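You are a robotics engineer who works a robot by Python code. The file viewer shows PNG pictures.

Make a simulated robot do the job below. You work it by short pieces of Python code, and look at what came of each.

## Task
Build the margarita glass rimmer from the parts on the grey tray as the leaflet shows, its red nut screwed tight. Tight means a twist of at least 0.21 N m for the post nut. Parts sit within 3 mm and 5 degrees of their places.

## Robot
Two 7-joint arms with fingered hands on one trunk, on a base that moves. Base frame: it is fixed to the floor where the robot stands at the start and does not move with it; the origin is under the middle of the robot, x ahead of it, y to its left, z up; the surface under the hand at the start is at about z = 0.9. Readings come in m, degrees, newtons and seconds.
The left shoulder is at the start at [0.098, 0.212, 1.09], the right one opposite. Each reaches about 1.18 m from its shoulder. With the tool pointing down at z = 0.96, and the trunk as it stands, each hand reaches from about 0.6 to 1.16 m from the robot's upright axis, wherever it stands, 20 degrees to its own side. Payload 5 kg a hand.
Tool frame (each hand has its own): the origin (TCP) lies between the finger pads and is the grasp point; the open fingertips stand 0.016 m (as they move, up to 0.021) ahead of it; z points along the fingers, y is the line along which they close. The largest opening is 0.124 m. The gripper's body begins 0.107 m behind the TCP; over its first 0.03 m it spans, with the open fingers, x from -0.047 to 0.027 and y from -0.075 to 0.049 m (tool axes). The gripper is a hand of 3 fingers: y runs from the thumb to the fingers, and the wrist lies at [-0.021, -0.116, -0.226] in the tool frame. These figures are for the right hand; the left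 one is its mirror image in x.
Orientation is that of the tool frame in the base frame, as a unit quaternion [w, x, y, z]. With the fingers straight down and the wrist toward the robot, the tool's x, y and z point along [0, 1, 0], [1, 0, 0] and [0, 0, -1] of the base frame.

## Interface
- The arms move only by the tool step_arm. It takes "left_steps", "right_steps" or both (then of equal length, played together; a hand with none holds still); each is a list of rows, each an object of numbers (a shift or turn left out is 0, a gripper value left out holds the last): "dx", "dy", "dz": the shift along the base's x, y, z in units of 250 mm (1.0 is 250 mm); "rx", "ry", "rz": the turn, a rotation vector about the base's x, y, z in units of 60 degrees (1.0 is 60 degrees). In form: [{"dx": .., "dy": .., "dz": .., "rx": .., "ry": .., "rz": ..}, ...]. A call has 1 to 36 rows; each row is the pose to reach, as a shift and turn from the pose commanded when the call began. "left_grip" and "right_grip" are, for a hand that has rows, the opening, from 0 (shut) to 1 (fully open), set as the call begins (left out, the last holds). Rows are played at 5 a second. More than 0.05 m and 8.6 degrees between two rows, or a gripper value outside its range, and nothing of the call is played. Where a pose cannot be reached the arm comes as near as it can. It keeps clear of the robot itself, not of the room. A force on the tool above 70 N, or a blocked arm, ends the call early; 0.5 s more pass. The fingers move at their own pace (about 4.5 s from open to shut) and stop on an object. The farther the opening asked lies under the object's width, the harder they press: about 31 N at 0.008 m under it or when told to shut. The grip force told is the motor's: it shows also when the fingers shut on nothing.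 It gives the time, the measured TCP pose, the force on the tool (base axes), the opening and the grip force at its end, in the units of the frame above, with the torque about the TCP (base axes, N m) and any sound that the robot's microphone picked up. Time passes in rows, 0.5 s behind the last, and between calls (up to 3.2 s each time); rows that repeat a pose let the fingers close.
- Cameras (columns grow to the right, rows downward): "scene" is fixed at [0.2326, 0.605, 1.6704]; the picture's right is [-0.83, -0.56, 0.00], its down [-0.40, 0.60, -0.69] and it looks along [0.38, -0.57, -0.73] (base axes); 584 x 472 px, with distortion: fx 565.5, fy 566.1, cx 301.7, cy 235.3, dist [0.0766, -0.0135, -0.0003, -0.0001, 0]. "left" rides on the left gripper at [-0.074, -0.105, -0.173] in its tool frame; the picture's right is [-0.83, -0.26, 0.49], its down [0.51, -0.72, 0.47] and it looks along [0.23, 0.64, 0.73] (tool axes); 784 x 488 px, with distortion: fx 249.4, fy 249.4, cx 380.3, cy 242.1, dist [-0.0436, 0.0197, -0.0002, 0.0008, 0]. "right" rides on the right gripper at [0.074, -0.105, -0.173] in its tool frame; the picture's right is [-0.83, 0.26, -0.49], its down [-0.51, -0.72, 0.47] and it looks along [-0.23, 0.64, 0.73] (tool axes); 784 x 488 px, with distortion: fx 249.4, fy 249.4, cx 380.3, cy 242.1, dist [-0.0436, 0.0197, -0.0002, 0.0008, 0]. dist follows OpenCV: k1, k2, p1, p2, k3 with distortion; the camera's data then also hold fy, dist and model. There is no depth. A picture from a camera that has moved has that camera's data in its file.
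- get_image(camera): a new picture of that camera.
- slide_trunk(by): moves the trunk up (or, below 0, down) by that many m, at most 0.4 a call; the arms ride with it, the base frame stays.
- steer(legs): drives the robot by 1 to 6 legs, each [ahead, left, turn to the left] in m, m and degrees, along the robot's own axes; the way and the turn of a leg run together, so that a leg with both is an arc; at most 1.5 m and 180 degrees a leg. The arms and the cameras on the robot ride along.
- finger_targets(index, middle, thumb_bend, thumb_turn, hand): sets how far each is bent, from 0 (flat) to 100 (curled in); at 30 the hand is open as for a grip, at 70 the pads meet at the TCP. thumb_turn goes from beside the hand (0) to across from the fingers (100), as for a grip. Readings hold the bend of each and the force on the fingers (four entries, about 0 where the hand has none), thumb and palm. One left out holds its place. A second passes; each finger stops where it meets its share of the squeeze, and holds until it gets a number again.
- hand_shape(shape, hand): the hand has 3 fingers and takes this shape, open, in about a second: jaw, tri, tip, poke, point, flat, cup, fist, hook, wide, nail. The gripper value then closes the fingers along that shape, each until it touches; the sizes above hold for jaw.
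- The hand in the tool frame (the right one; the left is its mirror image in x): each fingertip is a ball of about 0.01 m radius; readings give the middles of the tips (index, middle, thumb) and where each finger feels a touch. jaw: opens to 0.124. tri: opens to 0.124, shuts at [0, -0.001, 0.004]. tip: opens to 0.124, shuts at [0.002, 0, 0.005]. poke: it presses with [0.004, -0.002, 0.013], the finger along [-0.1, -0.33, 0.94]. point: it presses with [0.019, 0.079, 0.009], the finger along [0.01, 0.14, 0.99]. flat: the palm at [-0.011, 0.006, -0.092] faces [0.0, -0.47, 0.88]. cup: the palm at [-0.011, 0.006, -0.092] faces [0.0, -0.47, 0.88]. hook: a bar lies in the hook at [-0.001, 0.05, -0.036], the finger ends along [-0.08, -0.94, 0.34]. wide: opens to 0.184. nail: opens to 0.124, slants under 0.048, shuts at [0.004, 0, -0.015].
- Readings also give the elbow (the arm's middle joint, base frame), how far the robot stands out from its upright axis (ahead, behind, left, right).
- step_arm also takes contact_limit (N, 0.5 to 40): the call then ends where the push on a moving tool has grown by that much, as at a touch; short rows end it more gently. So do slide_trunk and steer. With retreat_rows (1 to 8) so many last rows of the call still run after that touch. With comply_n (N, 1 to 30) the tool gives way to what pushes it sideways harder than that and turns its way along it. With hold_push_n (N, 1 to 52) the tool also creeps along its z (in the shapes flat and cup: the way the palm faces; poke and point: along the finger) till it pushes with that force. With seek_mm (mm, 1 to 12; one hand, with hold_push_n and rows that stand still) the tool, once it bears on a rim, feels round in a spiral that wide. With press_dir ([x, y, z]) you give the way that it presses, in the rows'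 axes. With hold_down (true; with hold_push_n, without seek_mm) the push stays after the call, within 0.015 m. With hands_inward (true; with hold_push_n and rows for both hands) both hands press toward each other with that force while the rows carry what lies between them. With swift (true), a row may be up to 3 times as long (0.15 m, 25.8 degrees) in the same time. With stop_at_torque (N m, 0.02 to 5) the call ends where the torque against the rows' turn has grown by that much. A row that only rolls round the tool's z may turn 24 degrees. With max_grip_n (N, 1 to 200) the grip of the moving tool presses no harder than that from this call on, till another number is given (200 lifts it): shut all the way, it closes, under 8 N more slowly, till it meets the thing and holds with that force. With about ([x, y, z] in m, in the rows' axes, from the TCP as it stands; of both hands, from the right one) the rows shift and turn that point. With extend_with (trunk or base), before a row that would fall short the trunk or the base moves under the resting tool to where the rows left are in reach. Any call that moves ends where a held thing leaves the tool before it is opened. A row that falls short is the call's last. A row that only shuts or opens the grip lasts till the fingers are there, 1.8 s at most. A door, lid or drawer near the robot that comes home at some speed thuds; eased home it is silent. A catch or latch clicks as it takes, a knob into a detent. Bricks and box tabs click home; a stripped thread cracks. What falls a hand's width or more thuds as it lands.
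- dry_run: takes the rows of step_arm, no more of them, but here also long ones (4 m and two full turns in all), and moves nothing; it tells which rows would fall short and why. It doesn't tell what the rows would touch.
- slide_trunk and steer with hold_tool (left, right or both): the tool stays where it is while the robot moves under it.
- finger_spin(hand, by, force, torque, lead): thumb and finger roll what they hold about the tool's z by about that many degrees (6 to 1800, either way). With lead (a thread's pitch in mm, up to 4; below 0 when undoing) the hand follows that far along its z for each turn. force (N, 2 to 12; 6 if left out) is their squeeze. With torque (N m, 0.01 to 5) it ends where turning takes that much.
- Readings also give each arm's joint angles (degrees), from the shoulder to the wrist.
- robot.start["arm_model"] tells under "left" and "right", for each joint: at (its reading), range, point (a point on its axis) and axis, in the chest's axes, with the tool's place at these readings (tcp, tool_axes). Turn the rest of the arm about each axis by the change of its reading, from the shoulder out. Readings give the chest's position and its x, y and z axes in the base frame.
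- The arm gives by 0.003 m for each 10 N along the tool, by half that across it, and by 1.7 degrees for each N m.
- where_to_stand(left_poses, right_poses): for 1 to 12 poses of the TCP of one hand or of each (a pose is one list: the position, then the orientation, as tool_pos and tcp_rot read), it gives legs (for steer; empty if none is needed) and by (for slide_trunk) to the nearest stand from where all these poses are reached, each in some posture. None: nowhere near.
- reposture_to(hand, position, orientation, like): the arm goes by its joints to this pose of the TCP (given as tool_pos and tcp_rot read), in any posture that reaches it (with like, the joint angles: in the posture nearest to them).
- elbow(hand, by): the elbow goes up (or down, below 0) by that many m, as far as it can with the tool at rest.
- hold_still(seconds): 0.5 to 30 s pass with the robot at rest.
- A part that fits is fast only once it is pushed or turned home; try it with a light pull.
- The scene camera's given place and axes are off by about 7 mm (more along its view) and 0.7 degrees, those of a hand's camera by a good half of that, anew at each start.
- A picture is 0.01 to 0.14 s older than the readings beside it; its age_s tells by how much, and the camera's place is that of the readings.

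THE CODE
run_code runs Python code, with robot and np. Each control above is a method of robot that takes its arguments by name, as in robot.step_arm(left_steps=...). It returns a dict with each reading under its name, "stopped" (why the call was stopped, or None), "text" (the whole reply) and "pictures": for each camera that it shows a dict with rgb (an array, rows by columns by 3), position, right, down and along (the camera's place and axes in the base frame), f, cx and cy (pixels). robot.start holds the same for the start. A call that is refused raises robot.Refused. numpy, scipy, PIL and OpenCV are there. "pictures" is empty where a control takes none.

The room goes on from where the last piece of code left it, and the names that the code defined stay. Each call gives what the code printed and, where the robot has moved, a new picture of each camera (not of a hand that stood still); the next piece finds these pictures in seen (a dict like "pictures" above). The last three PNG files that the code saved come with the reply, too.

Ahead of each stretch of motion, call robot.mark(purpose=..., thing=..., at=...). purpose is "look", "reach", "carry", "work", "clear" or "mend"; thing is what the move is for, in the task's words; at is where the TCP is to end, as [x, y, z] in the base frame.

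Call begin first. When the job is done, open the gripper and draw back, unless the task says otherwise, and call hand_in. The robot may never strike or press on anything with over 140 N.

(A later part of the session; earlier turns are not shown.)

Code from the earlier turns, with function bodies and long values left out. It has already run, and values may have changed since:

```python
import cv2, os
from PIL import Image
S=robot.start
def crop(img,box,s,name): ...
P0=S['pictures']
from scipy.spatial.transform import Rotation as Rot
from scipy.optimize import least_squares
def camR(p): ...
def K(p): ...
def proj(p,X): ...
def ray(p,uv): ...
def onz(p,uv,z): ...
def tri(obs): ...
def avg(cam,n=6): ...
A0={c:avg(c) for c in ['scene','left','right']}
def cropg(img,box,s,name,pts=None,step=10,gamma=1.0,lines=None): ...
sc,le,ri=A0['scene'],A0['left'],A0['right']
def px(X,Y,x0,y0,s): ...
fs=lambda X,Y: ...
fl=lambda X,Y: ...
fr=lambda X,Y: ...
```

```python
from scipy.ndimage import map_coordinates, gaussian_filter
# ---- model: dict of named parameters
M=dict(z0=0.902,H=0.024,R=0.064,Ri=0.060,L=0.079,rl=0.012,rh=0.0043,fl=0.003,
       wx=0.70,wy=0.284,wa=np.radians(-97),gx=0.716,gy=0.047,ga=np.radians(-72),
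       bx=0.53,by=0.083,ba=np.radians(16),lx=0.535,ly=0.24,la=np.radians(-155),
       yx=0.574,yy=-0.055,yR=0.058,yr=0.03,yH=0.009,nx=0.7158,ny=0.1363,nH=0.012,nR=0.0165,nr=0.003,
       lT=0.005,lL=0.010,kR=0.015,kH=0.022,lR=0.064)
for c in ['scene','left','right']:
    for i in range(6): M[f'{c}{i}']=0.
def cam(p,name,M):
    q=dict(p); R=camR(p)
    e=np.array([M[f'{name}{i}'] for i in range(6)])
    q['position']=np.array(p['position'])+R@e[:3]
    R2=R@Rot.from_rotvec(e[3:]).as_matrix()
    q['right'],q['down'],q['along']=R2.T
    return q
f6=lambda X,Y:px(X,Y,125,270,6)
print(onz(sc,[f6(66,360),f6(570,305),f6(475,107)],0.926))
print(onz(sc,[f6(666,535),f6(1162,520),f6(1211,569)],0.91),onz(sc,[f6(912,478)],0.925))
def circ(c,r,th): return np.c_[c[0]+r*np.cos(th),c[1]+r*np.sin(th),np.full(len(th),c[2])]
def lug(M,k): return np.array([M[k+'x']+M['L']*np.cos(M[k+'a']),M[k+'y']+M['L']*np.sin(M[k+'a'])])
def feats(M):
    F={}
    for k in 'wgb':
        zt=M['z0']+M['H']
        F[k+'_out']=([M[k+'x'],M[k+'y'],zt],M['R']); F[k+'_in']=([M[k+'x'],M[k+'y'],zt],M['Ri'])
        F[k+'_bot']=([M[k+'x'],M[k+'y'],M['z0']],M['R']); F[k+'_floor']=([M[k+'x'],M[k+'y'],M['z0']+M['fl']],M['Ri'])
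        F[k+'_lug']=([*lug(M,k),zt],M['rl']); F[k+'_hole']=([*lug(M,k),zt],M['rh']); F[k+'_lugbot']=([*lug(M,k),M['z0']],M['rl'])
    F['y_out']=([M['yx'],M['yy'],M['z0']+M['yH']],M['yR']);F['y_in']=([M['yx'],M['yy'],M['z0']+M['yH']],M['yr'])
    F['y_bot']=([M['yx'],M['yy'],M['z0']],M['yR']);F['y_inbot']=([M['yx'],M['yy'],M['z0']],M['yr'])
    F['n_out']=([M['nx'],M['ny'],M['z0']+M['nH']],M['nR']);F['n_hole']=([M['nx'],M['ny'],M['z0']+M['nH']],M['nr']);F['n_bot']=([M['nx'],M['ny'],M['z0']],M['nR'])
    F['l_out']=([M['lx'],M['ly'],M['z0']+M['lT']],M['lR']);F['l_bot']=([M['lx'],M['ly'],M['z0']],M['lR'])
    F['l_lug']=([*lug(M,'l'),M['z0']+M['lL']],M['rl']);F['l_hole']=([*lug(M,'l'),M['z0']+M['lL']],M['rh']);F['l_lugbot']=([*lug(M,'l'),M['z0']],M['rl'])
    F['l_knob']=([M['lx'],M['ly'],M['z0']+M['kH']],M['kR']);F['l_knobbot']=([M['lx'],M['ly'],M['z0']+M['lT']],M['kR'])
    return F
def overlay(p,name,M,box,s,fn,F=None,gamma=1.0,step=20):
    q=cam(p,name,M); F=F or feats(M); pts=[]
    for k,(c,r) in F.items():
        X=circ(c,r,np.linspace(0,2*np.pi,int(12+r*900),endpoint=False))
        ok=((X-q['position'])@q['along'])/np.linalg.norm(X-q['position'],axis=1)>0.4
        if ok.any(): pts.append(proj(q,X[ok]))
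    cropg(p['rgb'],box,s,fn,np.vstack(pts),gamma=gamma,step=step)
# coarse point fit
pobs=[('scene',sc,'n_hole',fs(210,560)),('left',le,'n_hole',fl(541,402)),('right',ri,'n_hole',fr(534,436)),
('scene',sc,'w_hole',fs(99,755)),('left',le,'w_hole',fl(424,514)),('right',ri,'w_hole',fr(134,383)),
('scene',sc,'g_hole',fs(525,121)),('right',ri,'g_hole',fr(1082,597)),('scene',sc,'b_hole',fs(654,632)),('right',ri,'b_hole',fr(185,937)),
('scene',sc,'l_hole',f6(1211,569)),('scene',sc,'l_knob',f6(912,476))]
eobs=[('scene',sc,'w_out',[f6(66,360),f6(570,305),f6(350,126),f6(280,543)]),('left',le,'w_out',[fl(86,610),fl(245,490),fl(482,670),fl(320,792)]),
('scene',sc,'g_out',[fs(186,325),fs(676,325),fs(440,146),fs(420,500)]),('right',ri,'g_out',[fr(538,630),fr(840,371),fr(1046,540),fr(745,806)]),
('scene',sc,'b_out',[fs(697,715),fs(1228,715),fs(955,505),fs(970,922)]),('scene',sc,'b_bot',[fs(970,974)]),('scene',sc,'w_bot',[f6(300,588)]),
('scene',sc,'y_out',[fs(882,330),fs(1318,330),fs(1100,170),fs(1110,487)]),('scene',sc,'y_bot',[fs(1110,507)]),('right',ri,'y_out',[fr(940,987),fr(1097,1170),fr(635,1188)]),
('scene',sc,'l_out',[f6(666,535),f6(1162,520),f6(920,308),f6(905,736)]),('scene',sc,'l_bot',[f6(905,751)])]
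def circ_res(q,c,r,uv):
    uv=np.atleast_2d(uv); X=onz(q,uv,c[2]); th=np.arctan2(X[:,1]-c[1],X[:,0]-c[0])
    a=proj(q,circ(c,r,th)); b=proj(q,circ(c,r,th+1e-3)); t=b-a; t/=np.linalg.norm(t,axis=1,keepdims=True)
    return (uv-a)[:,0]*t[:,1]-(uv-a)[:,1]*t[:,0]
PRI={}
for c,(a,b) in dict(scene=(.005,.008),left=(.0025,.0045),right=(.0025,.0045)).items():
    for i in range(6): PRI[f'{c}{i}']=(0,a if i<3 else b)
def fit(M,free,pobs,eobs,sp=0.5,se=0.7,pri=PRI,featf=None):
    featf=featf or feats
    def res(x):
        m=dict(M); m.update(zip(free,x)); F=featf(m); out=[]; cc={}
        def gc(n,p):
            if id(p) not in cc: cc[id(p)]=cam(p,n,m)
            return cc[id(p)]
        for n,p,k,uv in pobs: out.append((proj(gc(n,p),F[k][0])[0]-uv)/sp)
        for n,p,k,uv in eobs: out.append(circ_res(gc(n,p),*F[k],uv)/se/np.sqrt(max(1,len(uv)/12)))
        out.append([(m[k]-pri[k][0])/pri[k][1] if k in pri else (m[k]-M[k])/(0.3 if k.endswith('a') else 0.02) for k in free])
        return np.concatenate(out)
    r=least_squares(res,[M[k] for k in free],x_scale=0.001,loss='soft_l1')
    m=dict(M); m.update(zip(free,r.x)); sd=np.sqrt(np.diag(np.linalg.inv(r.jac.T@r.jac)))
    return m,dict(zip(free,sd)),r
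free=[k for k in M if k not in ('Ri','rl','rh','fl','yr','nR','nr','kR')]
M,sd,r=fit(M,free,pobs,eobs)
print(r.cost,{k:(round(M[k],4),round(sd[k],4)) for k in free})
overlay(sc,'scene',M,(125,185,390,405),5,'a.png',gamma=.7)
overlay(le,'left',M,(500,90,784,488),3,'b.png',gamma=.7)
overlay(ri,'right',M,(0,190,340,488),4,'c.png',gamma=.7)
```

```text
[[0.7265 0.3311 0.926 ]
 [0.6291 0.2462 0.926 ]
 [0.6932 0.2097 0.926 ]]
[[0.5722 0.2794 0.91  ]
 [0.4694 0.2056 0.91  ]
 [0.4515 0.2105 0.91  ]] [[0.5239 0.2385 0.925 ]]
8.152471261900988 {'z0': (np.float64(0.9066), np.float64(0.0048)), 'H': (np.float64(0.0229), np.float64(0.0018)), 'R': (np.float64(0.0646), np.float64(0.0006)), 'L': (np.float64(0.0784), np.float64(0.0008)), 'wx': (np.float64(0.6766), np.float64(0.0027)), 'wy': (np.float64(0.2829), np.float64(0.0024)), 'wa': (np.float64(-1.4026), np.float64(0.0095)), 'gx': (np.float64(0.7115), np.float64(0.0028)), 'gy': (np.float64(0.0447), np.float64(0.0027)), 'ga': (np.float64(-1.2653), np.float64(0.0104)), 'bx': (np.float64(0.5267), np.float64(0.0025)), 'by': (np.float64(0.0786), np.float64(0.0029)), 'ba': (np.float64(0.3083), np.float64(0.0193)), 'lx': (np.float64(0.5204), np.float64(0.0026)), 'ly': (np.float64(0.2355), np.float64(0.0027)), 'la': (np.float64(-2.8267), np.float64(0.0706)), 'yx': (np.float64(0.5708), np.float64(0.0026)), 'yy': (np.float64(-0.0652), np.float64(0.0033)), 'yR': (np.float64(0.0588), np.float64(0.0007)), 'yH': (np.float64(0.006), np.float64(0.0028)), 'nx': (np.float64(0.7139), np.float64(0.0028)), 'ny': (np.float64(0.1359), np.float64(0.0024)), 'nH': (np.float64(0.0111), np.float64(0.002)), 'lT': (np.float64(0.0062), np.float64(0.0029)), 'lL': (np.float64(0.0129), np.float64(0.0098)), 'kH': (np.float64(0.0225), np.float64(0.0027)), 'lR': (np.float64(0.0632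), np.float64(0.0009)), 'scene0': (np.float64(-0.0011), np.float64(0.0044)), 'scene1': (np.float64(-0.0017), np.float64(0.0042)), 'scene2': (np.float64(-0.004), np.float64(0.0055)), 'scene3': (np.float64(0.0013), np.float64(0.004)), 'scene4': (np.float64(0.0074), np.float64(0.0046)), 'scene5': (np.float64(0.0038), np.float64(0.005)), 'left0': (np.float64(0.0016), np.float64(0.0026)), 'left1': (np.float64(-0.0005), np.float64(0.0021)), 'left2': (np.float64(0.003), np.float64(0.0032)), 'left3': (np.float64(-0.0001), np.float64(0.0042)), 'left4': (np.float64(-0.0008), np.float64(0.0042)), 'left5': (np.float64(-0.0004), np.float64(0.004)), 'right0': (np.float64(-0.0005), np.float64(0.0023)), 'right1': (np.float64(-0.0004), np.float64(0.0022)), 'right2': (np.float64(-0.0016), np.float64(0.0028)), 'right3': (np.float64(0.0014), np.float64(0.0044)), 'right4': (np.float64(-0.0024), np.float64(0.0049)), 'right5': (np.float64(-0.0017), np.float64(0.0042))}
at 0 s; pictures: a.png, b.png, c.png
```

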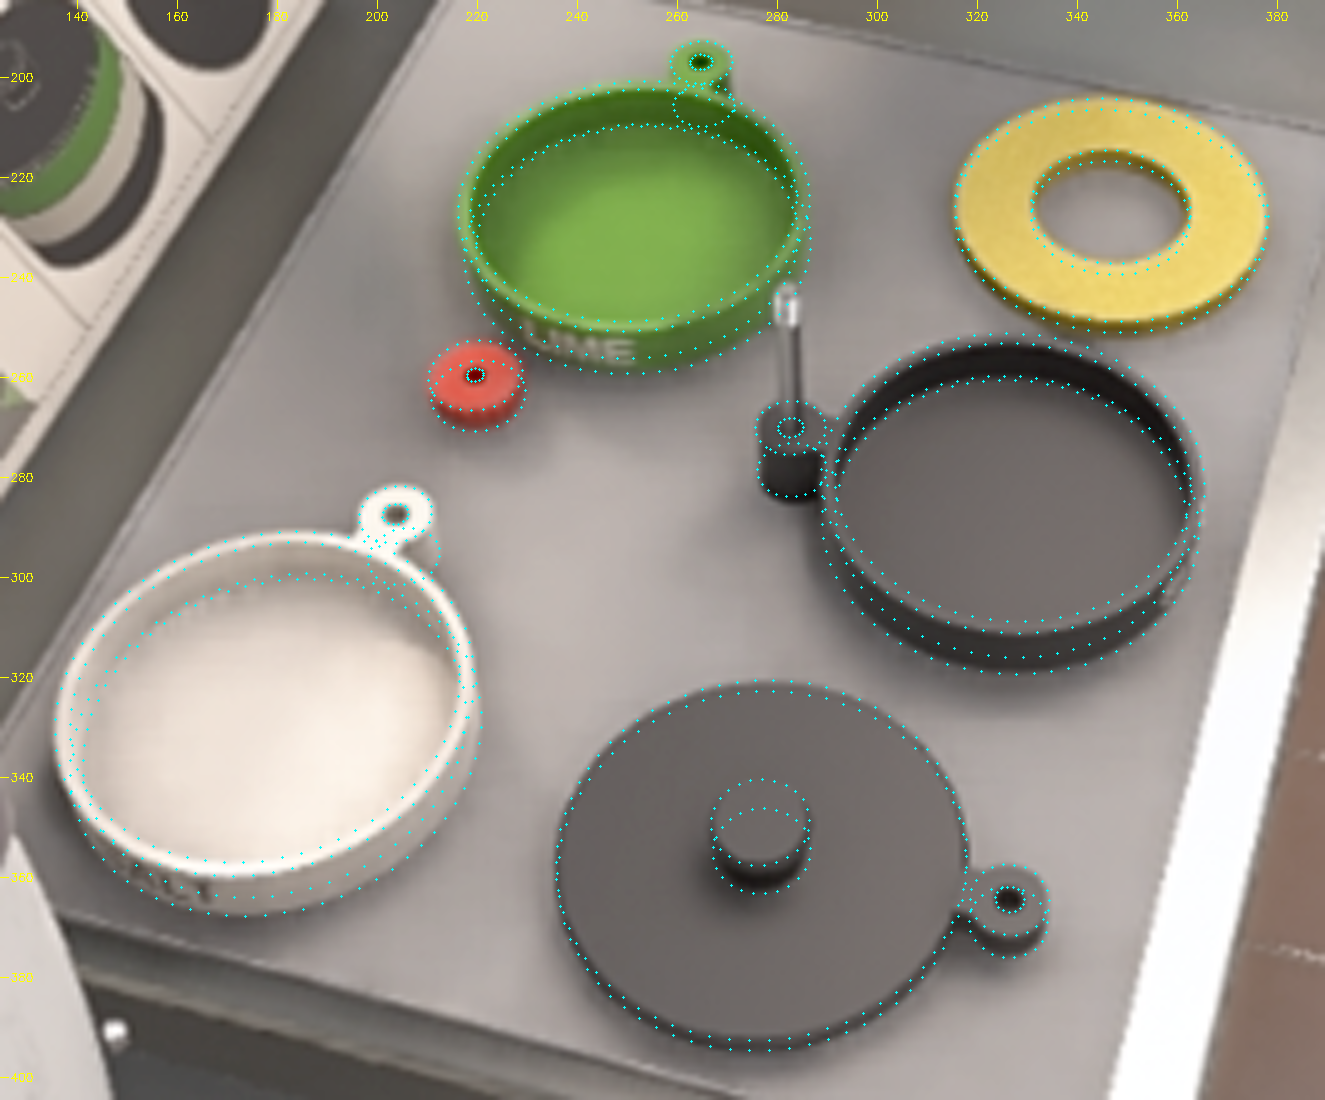

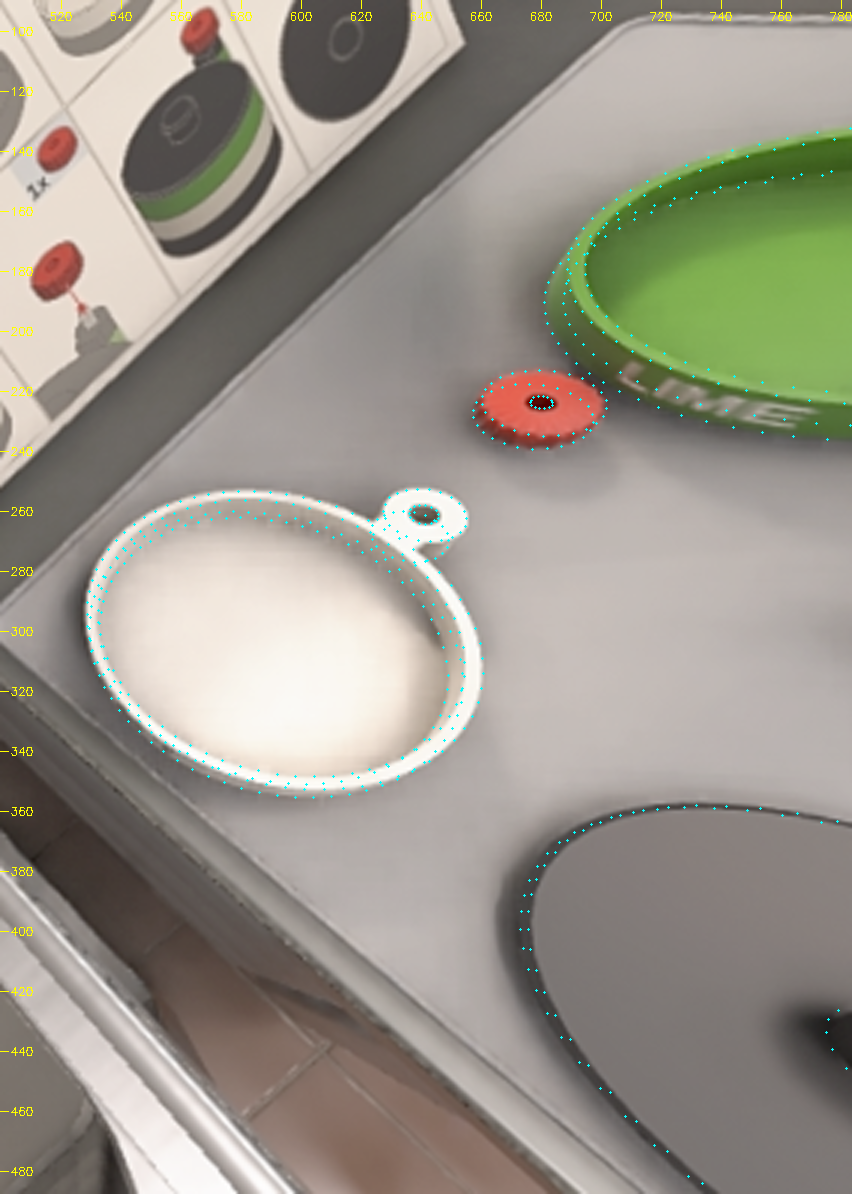

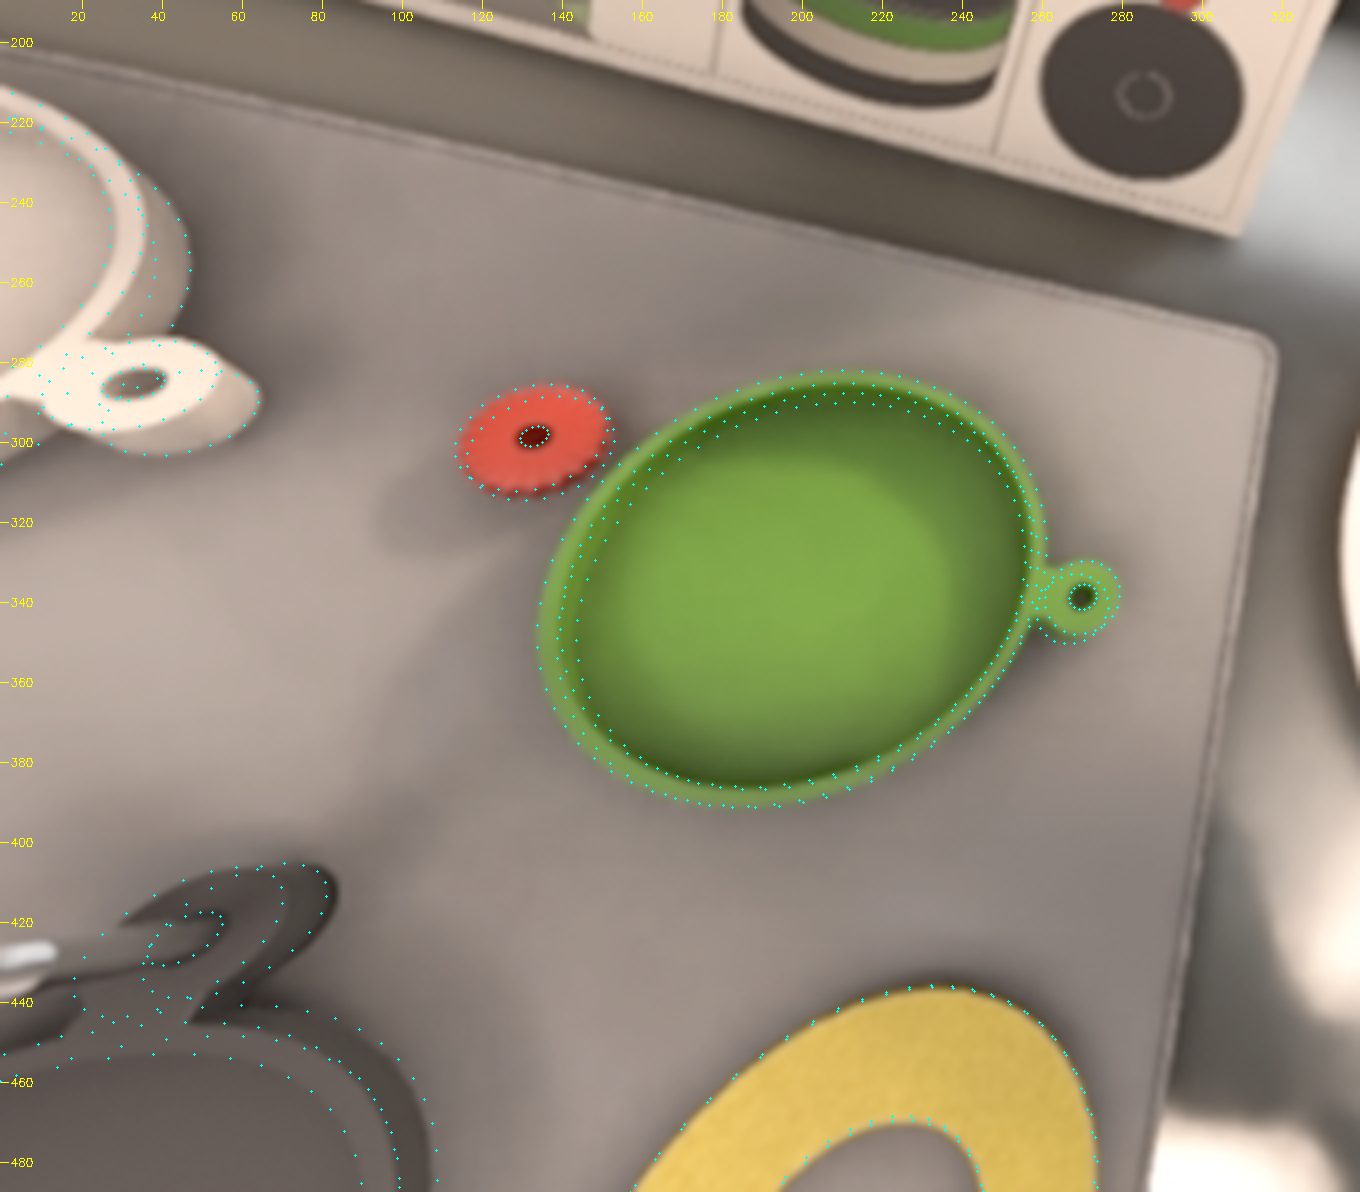

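```python
AM=S['arm_model']
def fk(h,q,full=False):
    m=AM[h]; R=np.eye(3); t=np.zeros(3); pts=[]; axs=[]
    for i in range(7):
        a=np.array(m['axis'][i]);a=a/np.linalg.norm(a);p=np.array(m['point'][i])
        pts.append(R@p+t); axs.append(R@a)
        an=np.radians(q[i]-m['at'][i]); Kx=np.array([[0,-a[2],a[1]],[a[2],0,-a[0]],[-a[1],a[0],0]])
        Ri=np.eye(3)+np.sin(an)*Kx+(1-np.cos(an))*Kx@Kx
        t=t+R@(p-Ri@p); R=R@Ri
    T=np.array(m['tool_axes']).T
    if full: return R@np.array(m['tcp'])+t,R@T,np.array(pts),np.array(axs)
    return R@np.array(m['tcp'])+t,R@T
def Rdown(psi):
    a=np.radians(psi); y=np.array([np.cos(a),np.sin(a),0]); z=np.array([0,0,-1.]); return np.stack([np.cross(y,z),y,z],1)
def ik(h,pos,R,q0,cp,cR,it=60,marg=2):
    rg=np.array(AM[h]['range'],float); lo=rg[:,0]+marg; hi=rg[:,1]-marg
    p=cR.T@(pos-cp); Rt=cR.T@R; q=np.clip(np.array(q0,float),lo,hi)
    for k in range(it):
        x,Rx,pts,axs=fk(h,q,True)
        e=np.r_[p-x,0.3*Rot.from_matrix(Rt@Rx.T).as_rotvec()]
        if np.linalg.norm(e)<2e-4: break
        J=np.vstack([np.cross(axs,x-pts).T,0.3*axs.T]); act=np.ones(7,bool)
        for _ in range(3):
            Ja=J*act; dq=np.degrees(Ja.T@np.linalg.solve(Ja@Ja.T+1e-4*np.eye(6),e))
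            bad=((q<=lo+1e-6)&(dq<0))|((q>=hi-1e-6)&(dq>0))
            if not bad.any(): break
            act&=~bad
        dq*=min(1,15/max(1e-9,abs(dq).max())); q=np.clip(q+dq,lo,hi)
    return q,np.linalg.norm(e),(pts@cR.T+cp)
cp0=np.array(S['chest position']); cR0=np.array(S['chest axes']).T
print(cp0+cR0@fk('left',S['left_joint angles'])[0])
def sweep(h,pos,cp,cR):
    q=np.array(S[h+'_joint angles']); p0=cp+cR@fk(h,q)[0]
    ps0=-30 if h=='left' else 30
    for s in np.linspace(0,1,12): q,e,pts=ik(h,p0+(pos-p0)*s,Rdown(ps0*s),q,cp,cR)
    out={}
    for sg in (1,-1):
        qq=q.copy()
        for a in range(0,220,10):
            qq,e,pts=ik(h,pos,Rdown(ps0+sg*a),qq,cp,cR,it=25)
            out[ps0+sg*a]=e<1e-3
    ok=[a for a in sorted(out) if out[a]]
    rs=[];
    for a in ok:
        if rs and a-rs[-1][1]==10: rs[-1][1]=a
        else: rs.append([a,a])
    return rs
pl=dict(base=[.527,.079,.94],basehi=[.527,.079,1.02],white=[.677,.283,.92],green=[.711,.045,.92],lid=[.52,.235,.925],ring=[.571,-.065,.92],nut=[.714,.136,.92],post=[.601,.102,1.0])
for back in (0,0.15,0.3):
    for h in ('left','right'):
        print(back,h,{k:sweep(h,np.array(v),cp0+[-back,0.05*(back>0),0],cR0) for k,v in pl.items()})
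print(onz(cam(sc,'scene',M),[fs(646,441)],0.995),lug(M,'b'))
```

```text
[0.6977 0.4676 1.1535]
0 left {'base': [[-240, -50], [30, 70]], 'basehi': [[-240, -20], [10, 80]], 'white': [[-220, 120]], 'green': [[-230, 120]], 'lid': [[-240, -40], [70, 90]], 'ring': [[-240, 80]], 'nut': [[-220, 120]], 'post': [[-240, 90]]}
0 right {'base': [[-70, 240]], 'basehi': [[-70, 240]], 'white': [[-90, 200]], 'green': [[-120, 230]], 'lid': [[-80, 240]], 'ring': [[-80, 240]], 'nut': [[-120, 230]], 'post': [[-90, 240]]}
0.15 left {'base': [[-240, 110]], 'basehi': [[-230, 100]], 'white': [[-190, 140]], 'green': [[-170, 140]], 'lid': [[-230, 110]], 'ring': [[-230, 120]], 'nut': [[-190, 140]], 'post': [[-220, 130]]}
0.15 right {'base': [[-110, 240]], 'basehi': [[-100, 230]], 'white': [[-80, 140]], 'green': [[-140, 170]], 'lid': [[-110, 240]], 'ring': [[-120, 220]], 'nut': [[-120, 150]], 'post': [[-120, 220]]}
0.3 left {'base': [[-200, 130]], 'basehi': [[-170, 130]], 'white': [[-90, 120]], 'green': [[-80, 70]], 'lid': [[-200, 140]], 'ring': [[-140, 110]], 'nut': [[-80, 80]], 'post': [[-140, 120]]}
0.3 right {'base': [[-130, 200]], 'basehi': [[-120, 160]], 'white': [[-30, 70]], 'green': [[-70, 80]], 'lid': [[-100, 160]], 'ring': [[-140, 180]], 'nut': [[-50, 70]], 'post': [[-100, 130]]}
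[[0.6033 0.0994 0.995 ]] [0.6013 0.1023]
at 0 s; pictures: none, as the robot has not moved
```

```python
def q2R(q): return Rot.from_quat([q[1],q[2],q[3],q[0]]).as_matrix()
def pose(r,h): return np.array(r[h+'_tool_pos']),q2R(r[h+'_tcp_rot'])
p,R=pose(S,'right'); im=cv2.resize(ri['rgb'],None,fx=2,fy=2,interpolation=cv2.INTER_CUBIC)
for al in range(-180,180,15):
    a=np.radians(al)
    for dz,col in ((-0.006,(0,255,255)),(0.016,(255,0,255))):
        X=p+R@np.array([0.078*np.sin(a),0.078*np.cos(a),dz]); u=proj(ri,X)[0]*2
        cv2.circle(im,(int(u[0]),int(u[1])),3,col,-1)
        if dz<0: cv2.putText(im,str(al),(int(u[0])+4,int(u[1])),0,.45,(255,0,0),1)
for t in S['right_fingertips']:
    u=proj(ri,p+R@np.array(t))[0]*2; cv2.circle(im,(int(u[0]),int(u[1])),3,(0,255,0),-1)
Image.fromarray(im).save('a.png')
cropg(sc['rgb'],(265,232,305,292),18,'b.png',step=5)
cropg(sc['rgb'],(190,0,400,130),6,'c.png',pts=proj(cam(sc,'scene',M),p+np.array(S['right_fingertips'])@R.T))
```

```text
at 0 s; pictures: a.png, b.png, c.png
```

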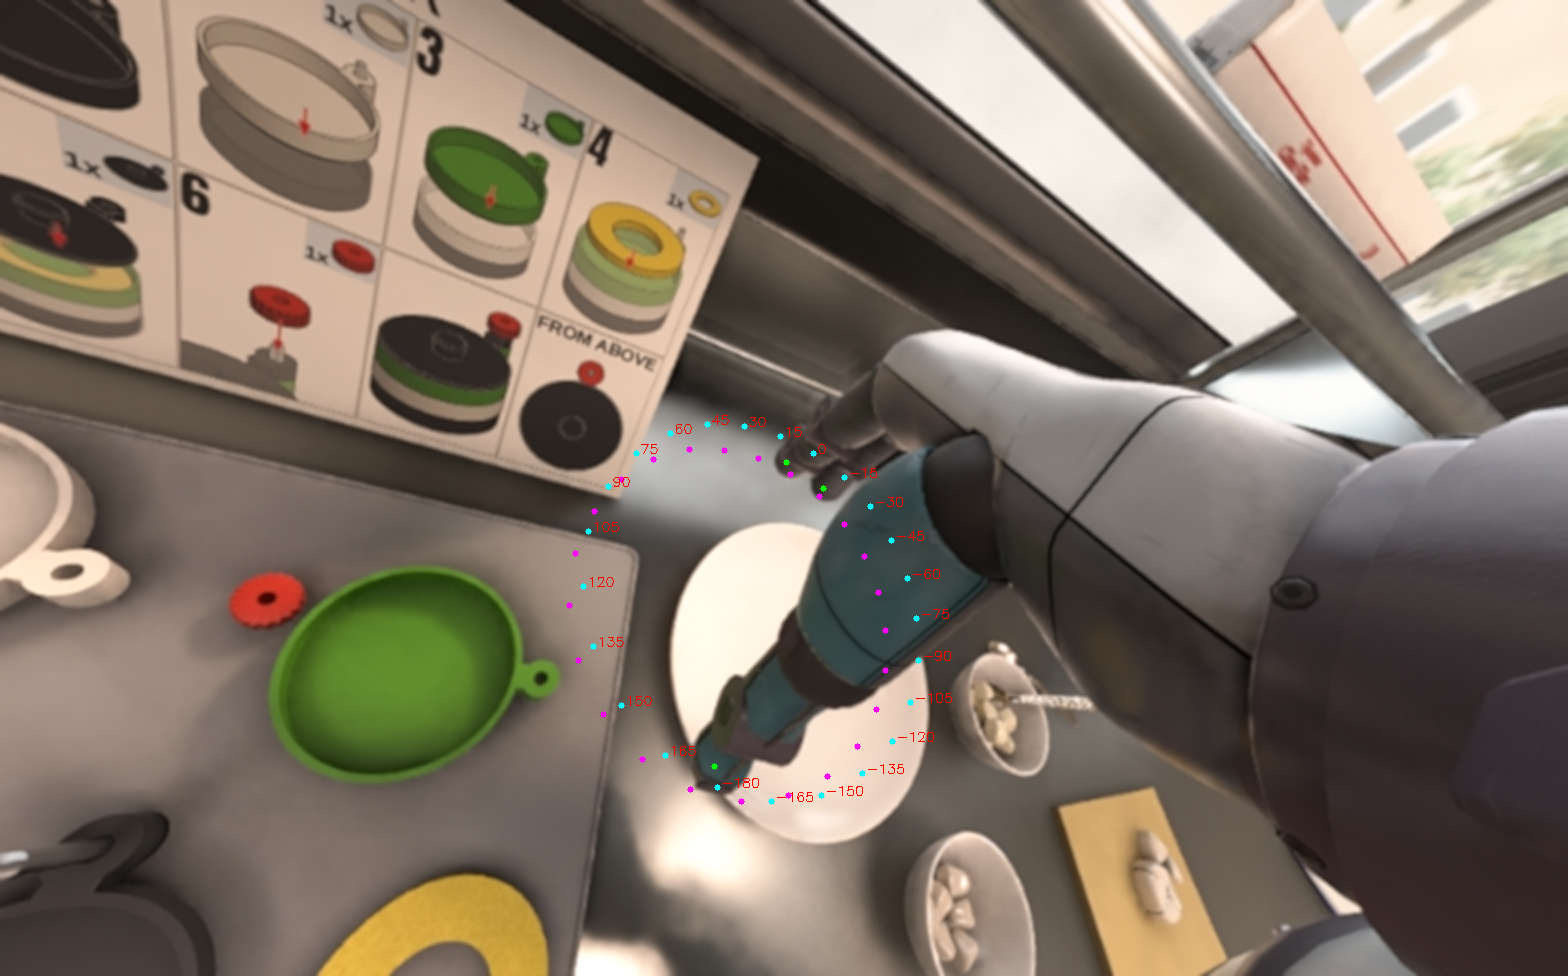

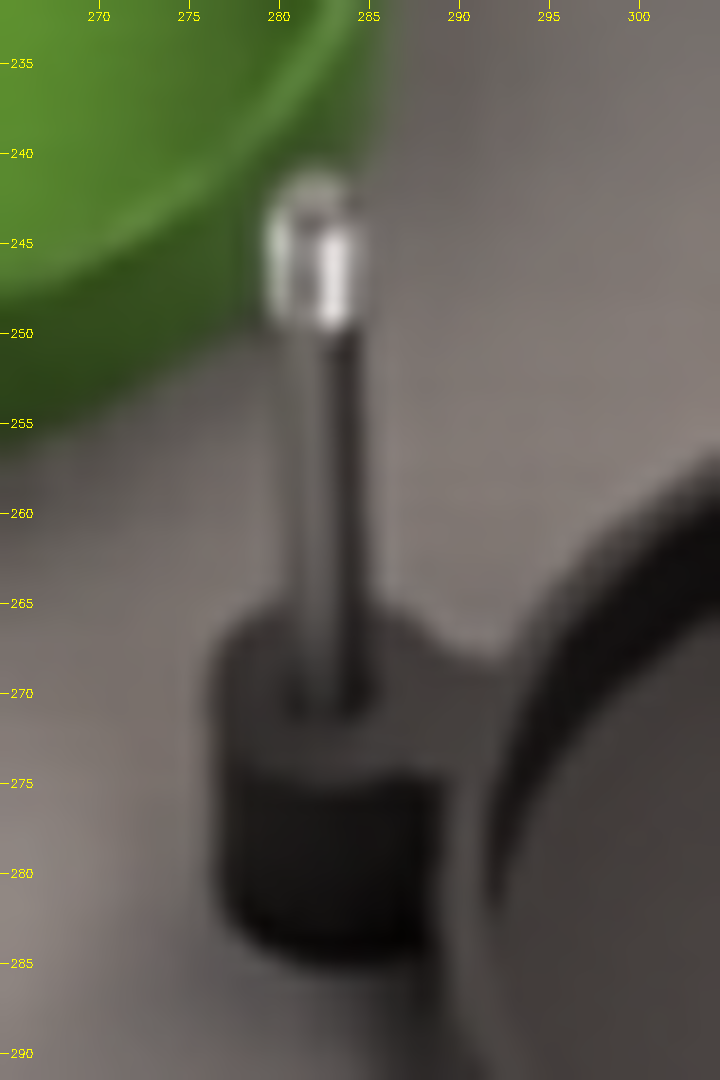

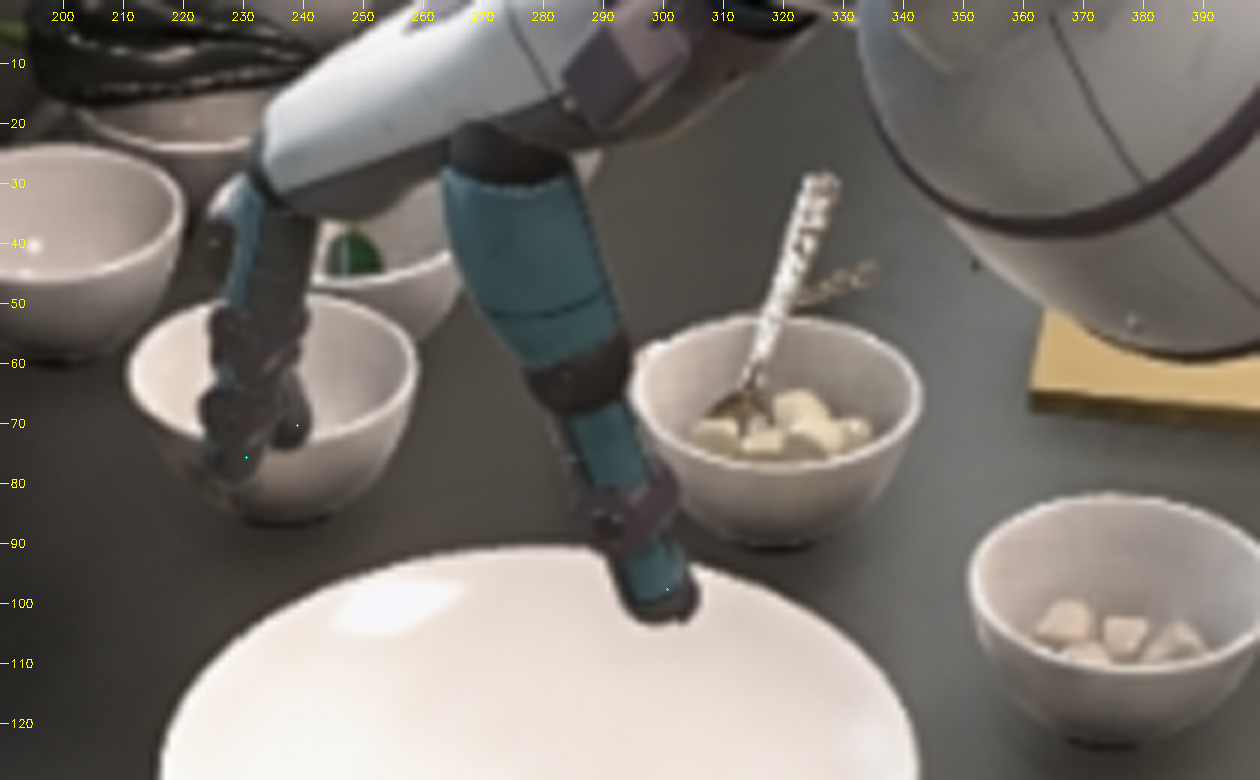

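```python
cl=cam(le,'left',M); cr=cam(ri,'right',M); cs=cam(sc,'scene',M)
print('leaflet bottom',onz(cl,[[472.7,278],[655,104]],0.903))
print('leaflet top right',tri([(cr,np.array([379.5,78.5])),(cs,np.array([93,51.]))]))
CMD={h:[np.array(S[h+'_tool_pos']),Rdown(0)] for h in ('left','right')}
PSI={'left':0.,'right':0.}
def row(h,pos,R):
    d=(pos-CMD[h][0])/0.25; rv=np.degrees(Rot.from_matrix(R@CMD[h][1].T).as_rotvec())/60
    return dict(dx=float(d[0]),dy=float(d[1]),dz=float(d[2]),rx=float(rv[0]),ry=float(rv[1]),rz=float(rv[2]))
W=[([.677,.283,1.0],40),([.677,.283,.922],40),([.677,.283,1.03],40),([.6,.2,1.03],90),([.527,.079,1.03],138),([.527,.079,.945],138),([.527,.079,1.03],138),([.711,.045,1.0],47),([.711,.045,.922],47)]
r=robot.dry_run(right_steps=[row('right',np.array(p),Rdown(a)) for p,a in W]); print(r['text'])
q=np.array(S['right_joint angles']); pp,aa=CMD['right'][0],0
for p,a in W:
    for s in np.linspace(0,1,10): q,e,pts=ik('right',pp+(np.array(p)-pp)*s,Rdown(aa+(a-aa)*s),q,cp0,cR0,marg=0)
    pp,aa=np.array(p),a; print(p,a,q.round(0),round(e,4),'elbow',pts[3],'wrist',pts[5])
```

```text
leaflet bottom [[ 0.7846  0.3913  0.903 ]
 [ 0.9094 -0.0145  0.903 ]]
leaflet top right (array([1.0496, 0.0304, 1.1635]), [array([-0.7,  0.7]), array([-0.2, -0.8])])
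every row is in reach
right fingertips at the last pose, as now bent (base frame): [[0.753, 0.103, 0.918], [0.772, 0.087, 0.917], [0.662, -0.008, 0.92]]
[0.677, 0.283, 1.0] 40 [113.   1. -60.  98.  52. -95.  42.] 0.0 elbow [ 0.5699 -0.1903  1.0041] wrist [0.602  0.1922 1.2255]
[0.677, 0.283, 0.922] 40 [108.   3. -64. 100.  48. -90.  42.] 0.0001 elbow [ 0.5592 -0.2054  0.9567] wrist [0.6019 0.1922 1.1476]
[0.677, 0.283, 1.03] 40 [116.   0. -58.  97.  54. -96.  41.] 0.0002 elbow [ 0.5727 -0.184   1.0232] wrist [0.6019 0.1922 1.2555]
[0.6, 0.2, 1.03] 90 [110.   9. -50. 104.  83. -93.  -3.] 0.0 elbow [ 0.5628 -0.2568  0.9787] wrist [0.6213 0.0842 1.2555]
[0.527, 0.079, 1.03] 138 [ 106.   13.  -43.  108.  111. -109.  -38.] 0.0 elbow [ 0.5497 -0.2942  0.9501] wrist [0.6273 0.0174 1.2555]
[0.527, 0.079, 0.945] 138 [  98.   15.  -47.  111.  105. -106.  -43.] 0.0001 elbow [ 0.5243 -0.3134  0.8942] wrist [0.6272 0.0174 1.1706]
[0.527, 0.079, 1.03] 138 [ 106.   13.  -43.  108.  111. -109.  -38.] 0.0001 elbow [ 0.5497 -0.294   0.9499] wrist [0.6272 0.0174 1.2555]
[0.711, 0.045, 1.0] 47 [106.  25. -48. 110.  66. -93.  23.] 0.0 elbow [ 0.5253 -0.39    0.9635] wrist [ 0.6476 -0.0542  1.2256]
[0.711, 0.045, 0.922] 47 [100.  27. -50. 112.  61. -88.  22.] 0.0001 elbow [ 0.5025 -0.4043  0.9179] wrist [ 0.6476 -0.0542  1.1476]
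at 0 s; pictures: scene
```

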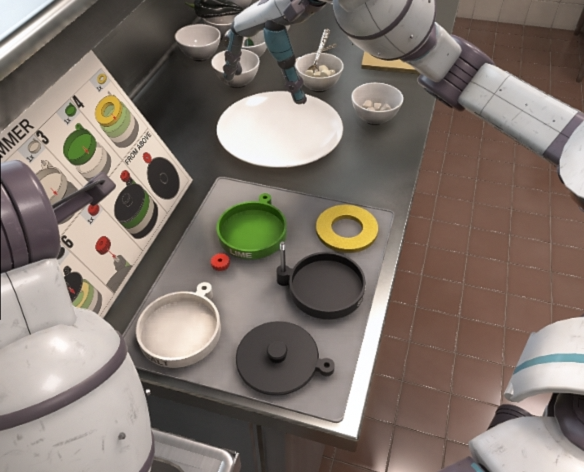

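```python
def simulate(h,W,dcp,q=None,verbose=True):
    q=np.array(S[h+'_joint angles']); pp,aa=CMD[h][0],0
    for s in np.linspace(0,1,10): q,e,pts=ik(h,pp,Rdown(0),q,cp0+np.array(dcp)*s,cR0,marg=0)
    print(h,'start',q.round(0),round(e,4),'elbow',pts[3],'px',proj(cs,[pts[1],pts[3],pts[5]]).round(0).tolist())
    for p,a in W:
        for s in np.linspace(0,1,10): q,e,pts=ik(h,pp+(np.array(p)-pp)*s,Rdown(aa+(a-aa)*s),q,cp0+dcp,cR0,marg=0)
        pp,aa=np.array(p),a; print('  ',p,a,q.round(0),round(e,4),'elbow',pts[3])
for d in ([0,0,.2],[0,0,.27],[-.12,0,.2]):
    print(d); simulate('right',W+[([.52,.235,.93],0),([.527,.079,1.03],180),([.527,.079,.99],180)],d); simulate('left',[([.5,.07,1.0],-70)],d)
def R2q(R):
    x,y,z,w=Rot.from_matrix(R).as_quat(); return [w,x,y,z]
print(robot.where_to_stand(right_poses=[list(p)+R2q(Rdown(a)) for p,a in W])['text'])
print(proj(cs,[S['left_elbow']]))
```

```text
[0, 0, 0.2]
right start [ 103.   35.  -51.  114.   46. -103.   57.] 0.0 elbow [ 0.4842 -0.4596  1.1493] px [[777.0, 85.0], [500.0, 32.0], [336.0, -44.0]]
   [0.677, 0.283, 1.0] 40 [ 99.   5. -69. 100.  40. -83.  42.] 0.0 elbow [ 0.5325 -0.2227  1.0862]
   [0.677, 0.283, 0.922] 40 [ 95.   6. -73.  98.  35. -77.  42.] 0.0001 elbow [ 0.513  -0.2307  1.0497]
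   [0.677, 0.283, 1.03] 40 [101.   5. -68. 100.  42. -85.  42.] 0.0001 elbow [ 0.5394 -0.2185  1.1014]
   [0.6, 0.2, 1.03] 90 [100.  17. -65. 108.  75. -76.  -8.] 0.0 elbow [ 0.5253 -0.3194  1.0997]
   [0.527, 0.079, 1.03] 138 [ 99.  24. -63. 112. 103. -91. -54.] 0.0 elbow [ 0.5059 -0.3799  1.1012]
   [0.527, 0.079, 0.945] 138 [ 93.  25. -67. 110.  97. -88. -59.] 0.0001 elbow [ 0.4823 -0.3872  1.0624]
   [0.527, 0.079, 1.03] 138 [ 99.  24. -63. 112. 103. -91. -54.] 0.0001 elbow [ 0.5059 -0.3799  1.101 ]
   [0.711, 0.045, 1.0] 47 [ 96.  32. -62. 112.  56. -75.  23.] 0.0 elbow [ 0.4723 -0.4394  1.0941]
   [0.711, 0.045, 0.922] 47 [ 91.  32. -64. 110.  51. -69.  21.] 0.0001 elbow [ 0.4507 -0.4414  1.0596]
   [0.52, 0.235, 0.93] 0 [  96.    3.  -85.  117.   25. -114.   95.] 0.0 elbow [ 0.514  -0.2027  1.0507]
   [0.527, 0.079, 1.03] 180 [117.  19. -84. 103. 119. -98. -92.] 0.0001 elbow [ 0.5572 -0.333   1.2197]
   [0.527, 0.079, 0.99] 180 [114.  19. -86. 103. 116. -97. -94.] 0.0 elbow [ 0.5534 -0.3334  1.1991]
left start [ 69.  58.  -2. 114.  58. -97.  21.] 0.0 elbow [0.2652 0.6185 1.0982] px [[724.0, 337.0], [252.0, 786.0], [-16.0, 223.0]]
   [0.5, 0.07, 1.0] -70 [ 63.  38. -28. 139.  67. -92.  -4.] 0.0 elbow [0.3034 0.4952 0.9619]
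[0, 0, 0.27]
right start [ 97.  36. -54. 115.  41. -98.  58.] 0.0 elbow [ 0.4631 -0.4692  1.1849] px [[819.0, 27.0], [518.0, 14.0], [336.0, -44.0]]
   [0.677, 0.283, 1.0] 40 [ 95.   6. -72.  98.  35. -78.  41.] 0.0 elbow [ 0.514  -0.2294  1.1213]
   [0.677, 0.283, 0.922] 40 [ 90.   7. -75.  94.  31. -72.  41.] 0.0001 elbow [ 0.4932 -0.2333  1.0886]
   [0.677, 0.283, 1.03] 40 [ 97.   6. -71.  99.  37. -80.  42.] 0.0001 elbow [ 0.5217 -0.2266  1.135 ]
   [0.6, 0.2, 1.03] 90 [ 98.  19. -71. 106.  73. -69. -10.] 0.0 elbow [ 0.513  -0.3327  1.1516]
   [0.527, 0.079, 1.03] 138 [ 98.  27. -70. 110. 100. -85. -59.] 0.0 elbow [ 0.4954 -0.3955  1.1634]
   [0.527, 0.079, 0.945] 138 [ 93.  27. -74. 107.  95. -81. -64.] 0.0001 elbow [ 0.4748 -0.3965  1.1272]
   [0.527, 0.079, 1.03] 138 [ 98.  27. -70. 110. 100. -85. -59.] 0.0001 elbow [ 0.4953 -0.3955  1.1633]
   [0.711, 0.045, 1.0] 47 [ 93.  33. -67. 110.  52. -68.  23.] 0.0 elbow [ 0.458  -0.447   1.1472]
   [0.711, 0.045, 0.922] 47 [ 88.  33. -69. 106.  47. -62.  21.] 0.0001 elbow [ 0.4389 -0.4438  1.1148]
   [0.52, 0.235, 0.93] 0 [  76.    3.  -77.  114.    4. -112.   79.] 0.0 elbow [ 0.416  -0.2014  1.0009]
   [0.527, 0.079, 1.03] 180 [ 108.   19.  -82.  102.  111. -100.  -93.] 0.0001 elbow [ 0.5421 -0.3299  1.2213]
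   [0.527, 0.079, 0.99] 180 [106.  18. -84. 101. 108. -98. -96.] 0.0 elbow [ 0.5358 -0.3296  1.2024]
left start [ 59.  57.   0. 115.  55. -90.  20.] 0.0 elbow [0.2326 0.6153 1.1383] px [[781.0, 280.0], [292.0, 819.0], [-16.0, 223.0]]
   [0.5, 0.07, 1.0] -70 [ 55.  39. -30. 137.  60. -85. -10.] 0.0 elbow [0.2549 0.502  1.0118]
[-0.12, 0, 0.2]
right start [107.  29. -53.  94.  43. -94.  48.] 0.0 elbow [ 0.3949 -0.4168  1.1693] px [[911.0, 116.0], [543.0, 44.0], [336.0, -44.0]]
   [0.677, 0.283, 1.0] 40 [102.   2. -66.  81.  44. -75.  29.] 0.0 elbow [ 0.4238 -0.1974  1.1124]
   [0.677, 0.283, 0.922] 40 [ 98.   3. -69.  79.  41. -69.  29.] 0.0001 elbow [ 0.4075 -0.1996  1.0761]
   [0.677, 0.283, 1.03] 40 [104.   2. -65.  82.  45. -77.  29.] 0.0001 elbow [ 0.4294 -0.1954  1.1274]
   [0.6, 0.2, 1.03] 90 [102.  12. -61.  89.  79. -77. -23.] 0.0 elbow [ 0.4187 -0.2836  1.1139]
   [0.527, 0.079, 1.03] 138 [101.  19. -60.  92. 102. -98. -66.] 0.0 elbow [ 0.4056 -0.3388  1.1128]
   [0.527, 0.079, 0.945] 138 [ 96.  20. -63.  91.  97. -94. -71.] 0.0001 elbow [ 0.3867 -0.3424  1.075 ]
   [0.527, 0.079, 1.03] 138 [101.  19. -60.  92. 102. -98. -66.] 0.0001 elbow [ 0.4056 -0.3388  1.1127]
   [0.711, 0.045, 1.0] 47 [ 99.  25. -59.  92.  60. -71.   9.] 0.0 elbow [ 0.3839 -0.3897  1.1059]
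   [0.711, 0.045, 0.922] 47 [ 94.  25. -61.  90.  56. -65.   8.] 0.0001 elbow [ 0.3669 -0.3887  1.0716]
   [0.52, 0.235, 0.93] 0 [  88.    3.  -70.  105.   15. -107.   74.] 0.0 elbow [ 0.362  -0.2     1.0024]
   [0.527, 0.079, 1.03] 180 [ 109.   12.  -71.   83.  109. -115. -101.] 0.0001 elbow [ 0.4366 -0.2816  1.1663]
   [0.527, 0.079, 0.99] 180 [ 107.   13.  -72.   83.  106. -113. -104.] 0.0 elbow [ 0.4309 -0.2829  1.1475]
left start [ 85.  50. -16.  96.  52. -94.  15.] 0.0 elbow [0.2384 0.574  1.1131] px [[934.0, 423.0], [318.0, 739.0], [-16.0, 223.0]]
   [0.5, 0.07, 1.0] -70 [ 72.  35. -31. 122.  69. -89. -12.] 0.0 elbow [0.242  0.4724 0.9857]
legs: []
by: 0.0
[[182.7835 668.1097]]
at 0 s; pictures: scene
```

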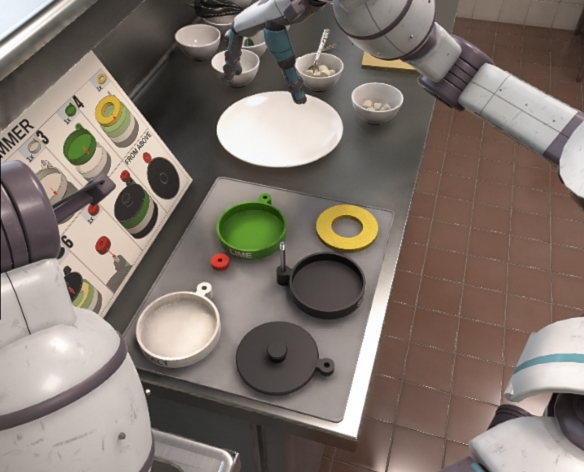

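```python
robot.mark(purpose='reach',thing='white SALT tray',at=[0.677,0.283,0.922])
r=robot.slide_trunk(by=0.22,hold_tool='both'); print(r['text'])
```

```text
t: 4.0
left_tool_pos: [0.6969, 0.4677, 1.1524]
left_tcp_rot: [0.001, 0.707, 0.707, 0.0]
left_wrist_force: [0.7, 0.1, 0.6]
left_ft_torque: [-0.01, 0.01, 0.02]
left_finger_gap: 0.1234
left_grasp_force: 0.1
left_shape: jaw
left_bend: [30.0, 30.0, 30.0, 97.0]
left_finger forces: [0.0, 0.1, 0.0, 0.0, 0.0, 0.0]
left_fingertips: [[-0.0086, 0.0706, 0.0035], [0.0157, 0.0708, 0.0053], [-0.0005, -0.0723, 0.0013]]
left_joint angles: [57.9, 56.5, -8.8, 107.5, 55.8, -93.3, 19.4]
left_elbow: [0.2439, 0.6085, 1.118]
right_tool_pos: [0.7602, -0.0859, 1.1389]
right_tcp_rot: [-0.001, 0.707, 0.707, -0.001]
right_wrist_force: [-0.1, -1.0, -0.3]
right_ft_torque: [0.01, -0.03, 0.02]
right_finger_gap: 0.1236
right_grasp_force: 0.1
right_shape: jaw
right_bend: [30.0, 30.0, 30.0, 97.0]
right_finger forces: [0.1, 0.0, 0.0, 0.0, 0.1, 0.0]
right_fingertips: [[0.009, 0.0715, 0.0037], [-0.0159, 0.072, 0.0057], [-0.0002, -0.0712, 0.0019]]
right_joint angles: [89.6, 34.4, -56.2, 107.1, 45.7, -96.4, 55.8]
right_elbow: [0.4479, -0.4576, 1.1823]
trunk travel left (down, up): [-0.499, 0.065]
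robot x, y, heading: [0.0006, -0.0048, 0.0]
stands out: [0.856, 0.26, 0.7, 0.549]
chest position: [0.0317, 0.0, 1.3156]
chest axes: [[0.9387, 0.0, -0.3447], [0.0, 1.0, 0.0], [0.3447, 0.0, 0.9387]]
at 4 s; pictures: scene
```

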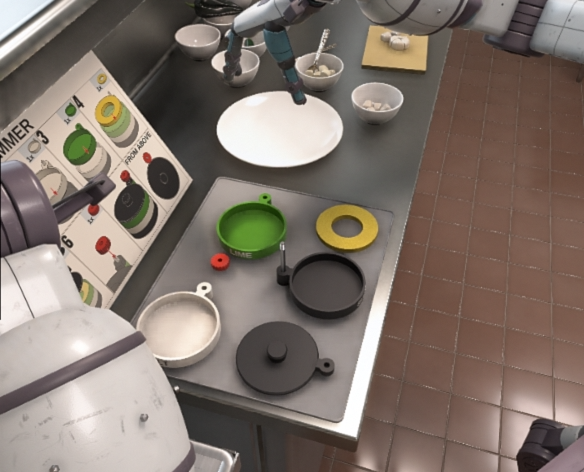

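```python
from scipy.interpolate import PchipInterpolator
LAST=r
def brief(r,h):
    ks=['tool_pos','tcp_rot','wrist_force','ft_torque','finger_gap','grasp_force','bend','finger forces','fingertips','joint angles','elbow']
    print('t',r.get('t'),'stopped',r['stopped'])
    for k in ks: print(' ',k,r.get(h+'_'+k))
    known=set(S.keys())
    for k in r:
        if k not in known: print(' *',k,r[k])
def plan(h,W,v=0.04,w=7.5,nmin=2,tilt=None):
    # W: list of (pos,psi); smooth rows, eased at both ends
    pts=np.array([np.r_[CMD[h][0],PSI[h]]]+[np.r_[p,a] for p,a in W],float)
    d=np.maximum(np.maximum(np.linalg.norm(np.diff(pts[:,:3],axis=0),axis=1)/v,abs(np.diff(pts[:,3]))/w),1e-3)
    s=np.r_[0,np.cumsum(d)]; f=PchipInterpolator(s,pts)
    T0=Rot.from_matrix(CMD[h][1]@Rdown(PSI[h]).T).as_rotvec(); T1=T0 if tilt is None else np.array(tilt,float)
    for n in range(nmin,80):
        u=np.arange(n+1)/n; e=u-0.6*np.sin(2*np.pi*u)/(2*np.pi); P=f(e*s[-1])
        if np.linalg.norm(np.diff(P[:,:3],axis=0),axis=1).max()<=v*1.05 and abs(np.diff(P[:,3])).max()<=w*1.05: break
    return [(P[i,:3],Rot.from_rotvec(T0+(T1-T0)*e[i]).as_matrix()@Rdown(P[i,3]),P[i,3]) for i in range(1,n+1)]
def go(h,W,grip=None,v=0.04,w=7.5,nmin=2,hold=0,tilt=None,quiet=False,**kw):
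    global LAST
    P=plan(h,W,v,w,nmin,tilt); P+= [P[-1]]*hold
    a={h+'_steps':[row(h,p,R) for p,R,_ in P]}
    if grip is not None: a[h+'_grip']=float(grip)
    r=robot.step_arm(**a,**kw); LAST=r
    CMD[h]=[P[-1][0].copy(),P[-1][1]]; PSI[h]=P[-1][2]
    if r['stopped'] or 'hold_push_n' in kw or 'comply_n' in kw: CMD[h][0]=np.array(r[h+'_tool_pos'])
    if not quiet: print(len(P),'rows'); brief(r,h)
    return r
def dry(h,W):
    print(robot.dry_run(**{h+'_steps':[row(h,np.array(p),Rdown(a)) for p,a in W]})['text'])
dry('right',W)
r=robot.hand_shape(shape='wide',hand='right'); brief(r,'right')
psi=np.degrees(M['wa'])+120
tw=np.array([M['wx'],M['wy'],0.975])+0.002*Rdown(psi)[:,0]
r=go('right',[([0.70,0.17,1.07],psi*0.8),(tw,psi)],grip=0.86)
```

```text
every row is in reach
right fingertips at the last pose, as now bent (base frame): [[0.753, 0.103, 0.918], [0.772, 0.087, 0.917], [0.662, -0.008, 0.92]]
t 4.8 stopped None
  tool_pos [0.7594, -0.0851, 1.1389]
  tcp_rot [0.0, 0.707, 0.707, 0.0]
  wrist_force [-0.5, -0.7, 0.0]
  ft_torque [-0.02, 0.02, -0.02]
  finger_gap 0.1759
  grasp_force 0.1
  bend [15.0, 17.0, 0.0, 100.0]
  finger forces [0.0, 0.0, 0.0, 0.0, 0.0, 0.1]
  fingertips [[0.0093, 0.1013, -0.0183], [-0.0155, 0.0997, -0.0157], [-0.0009, -0.1022, -0.0176]]
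  joint angles [89.7, 34.4, -56.2, 107.1, 45.7, -96.4, 55.8]
  elbow [0.4479, -0.4576, 1.1823]
16 rows
t 8.5 stopped None
  tool_pos [0.6763, 0.2839, 0.9751]
  tcp_rot [-0.001, 0.428, 0.904, 0.001]
  wrist_force [0.9, -1.0, -0.8]
  ft_torque [0.02, -0.05, 0.03]
  finger_gap 0.1584
  grasp_force 0.1
  bend [23.0, 23.0, 0.0, 100.0]
  finger forces [0.0, 0.0, 0.1, 0.0, 0.1, 0.0]
  fingertips [[0.0086, 0.088, -0.008], [-0.0161, 0.0891, -0.0062], [-0.0001, -0.0902, -0.008]]
  joint angles [83.2, 5.4, -72.2, 91.7, 40.1, -75.2, 39.4]
  elbow [0.4873, -0.221, 1.1104]
 * right joints allow a turn about the tool's z of [130.0, -140.0]
at 9 s; pictures: scene, right
```

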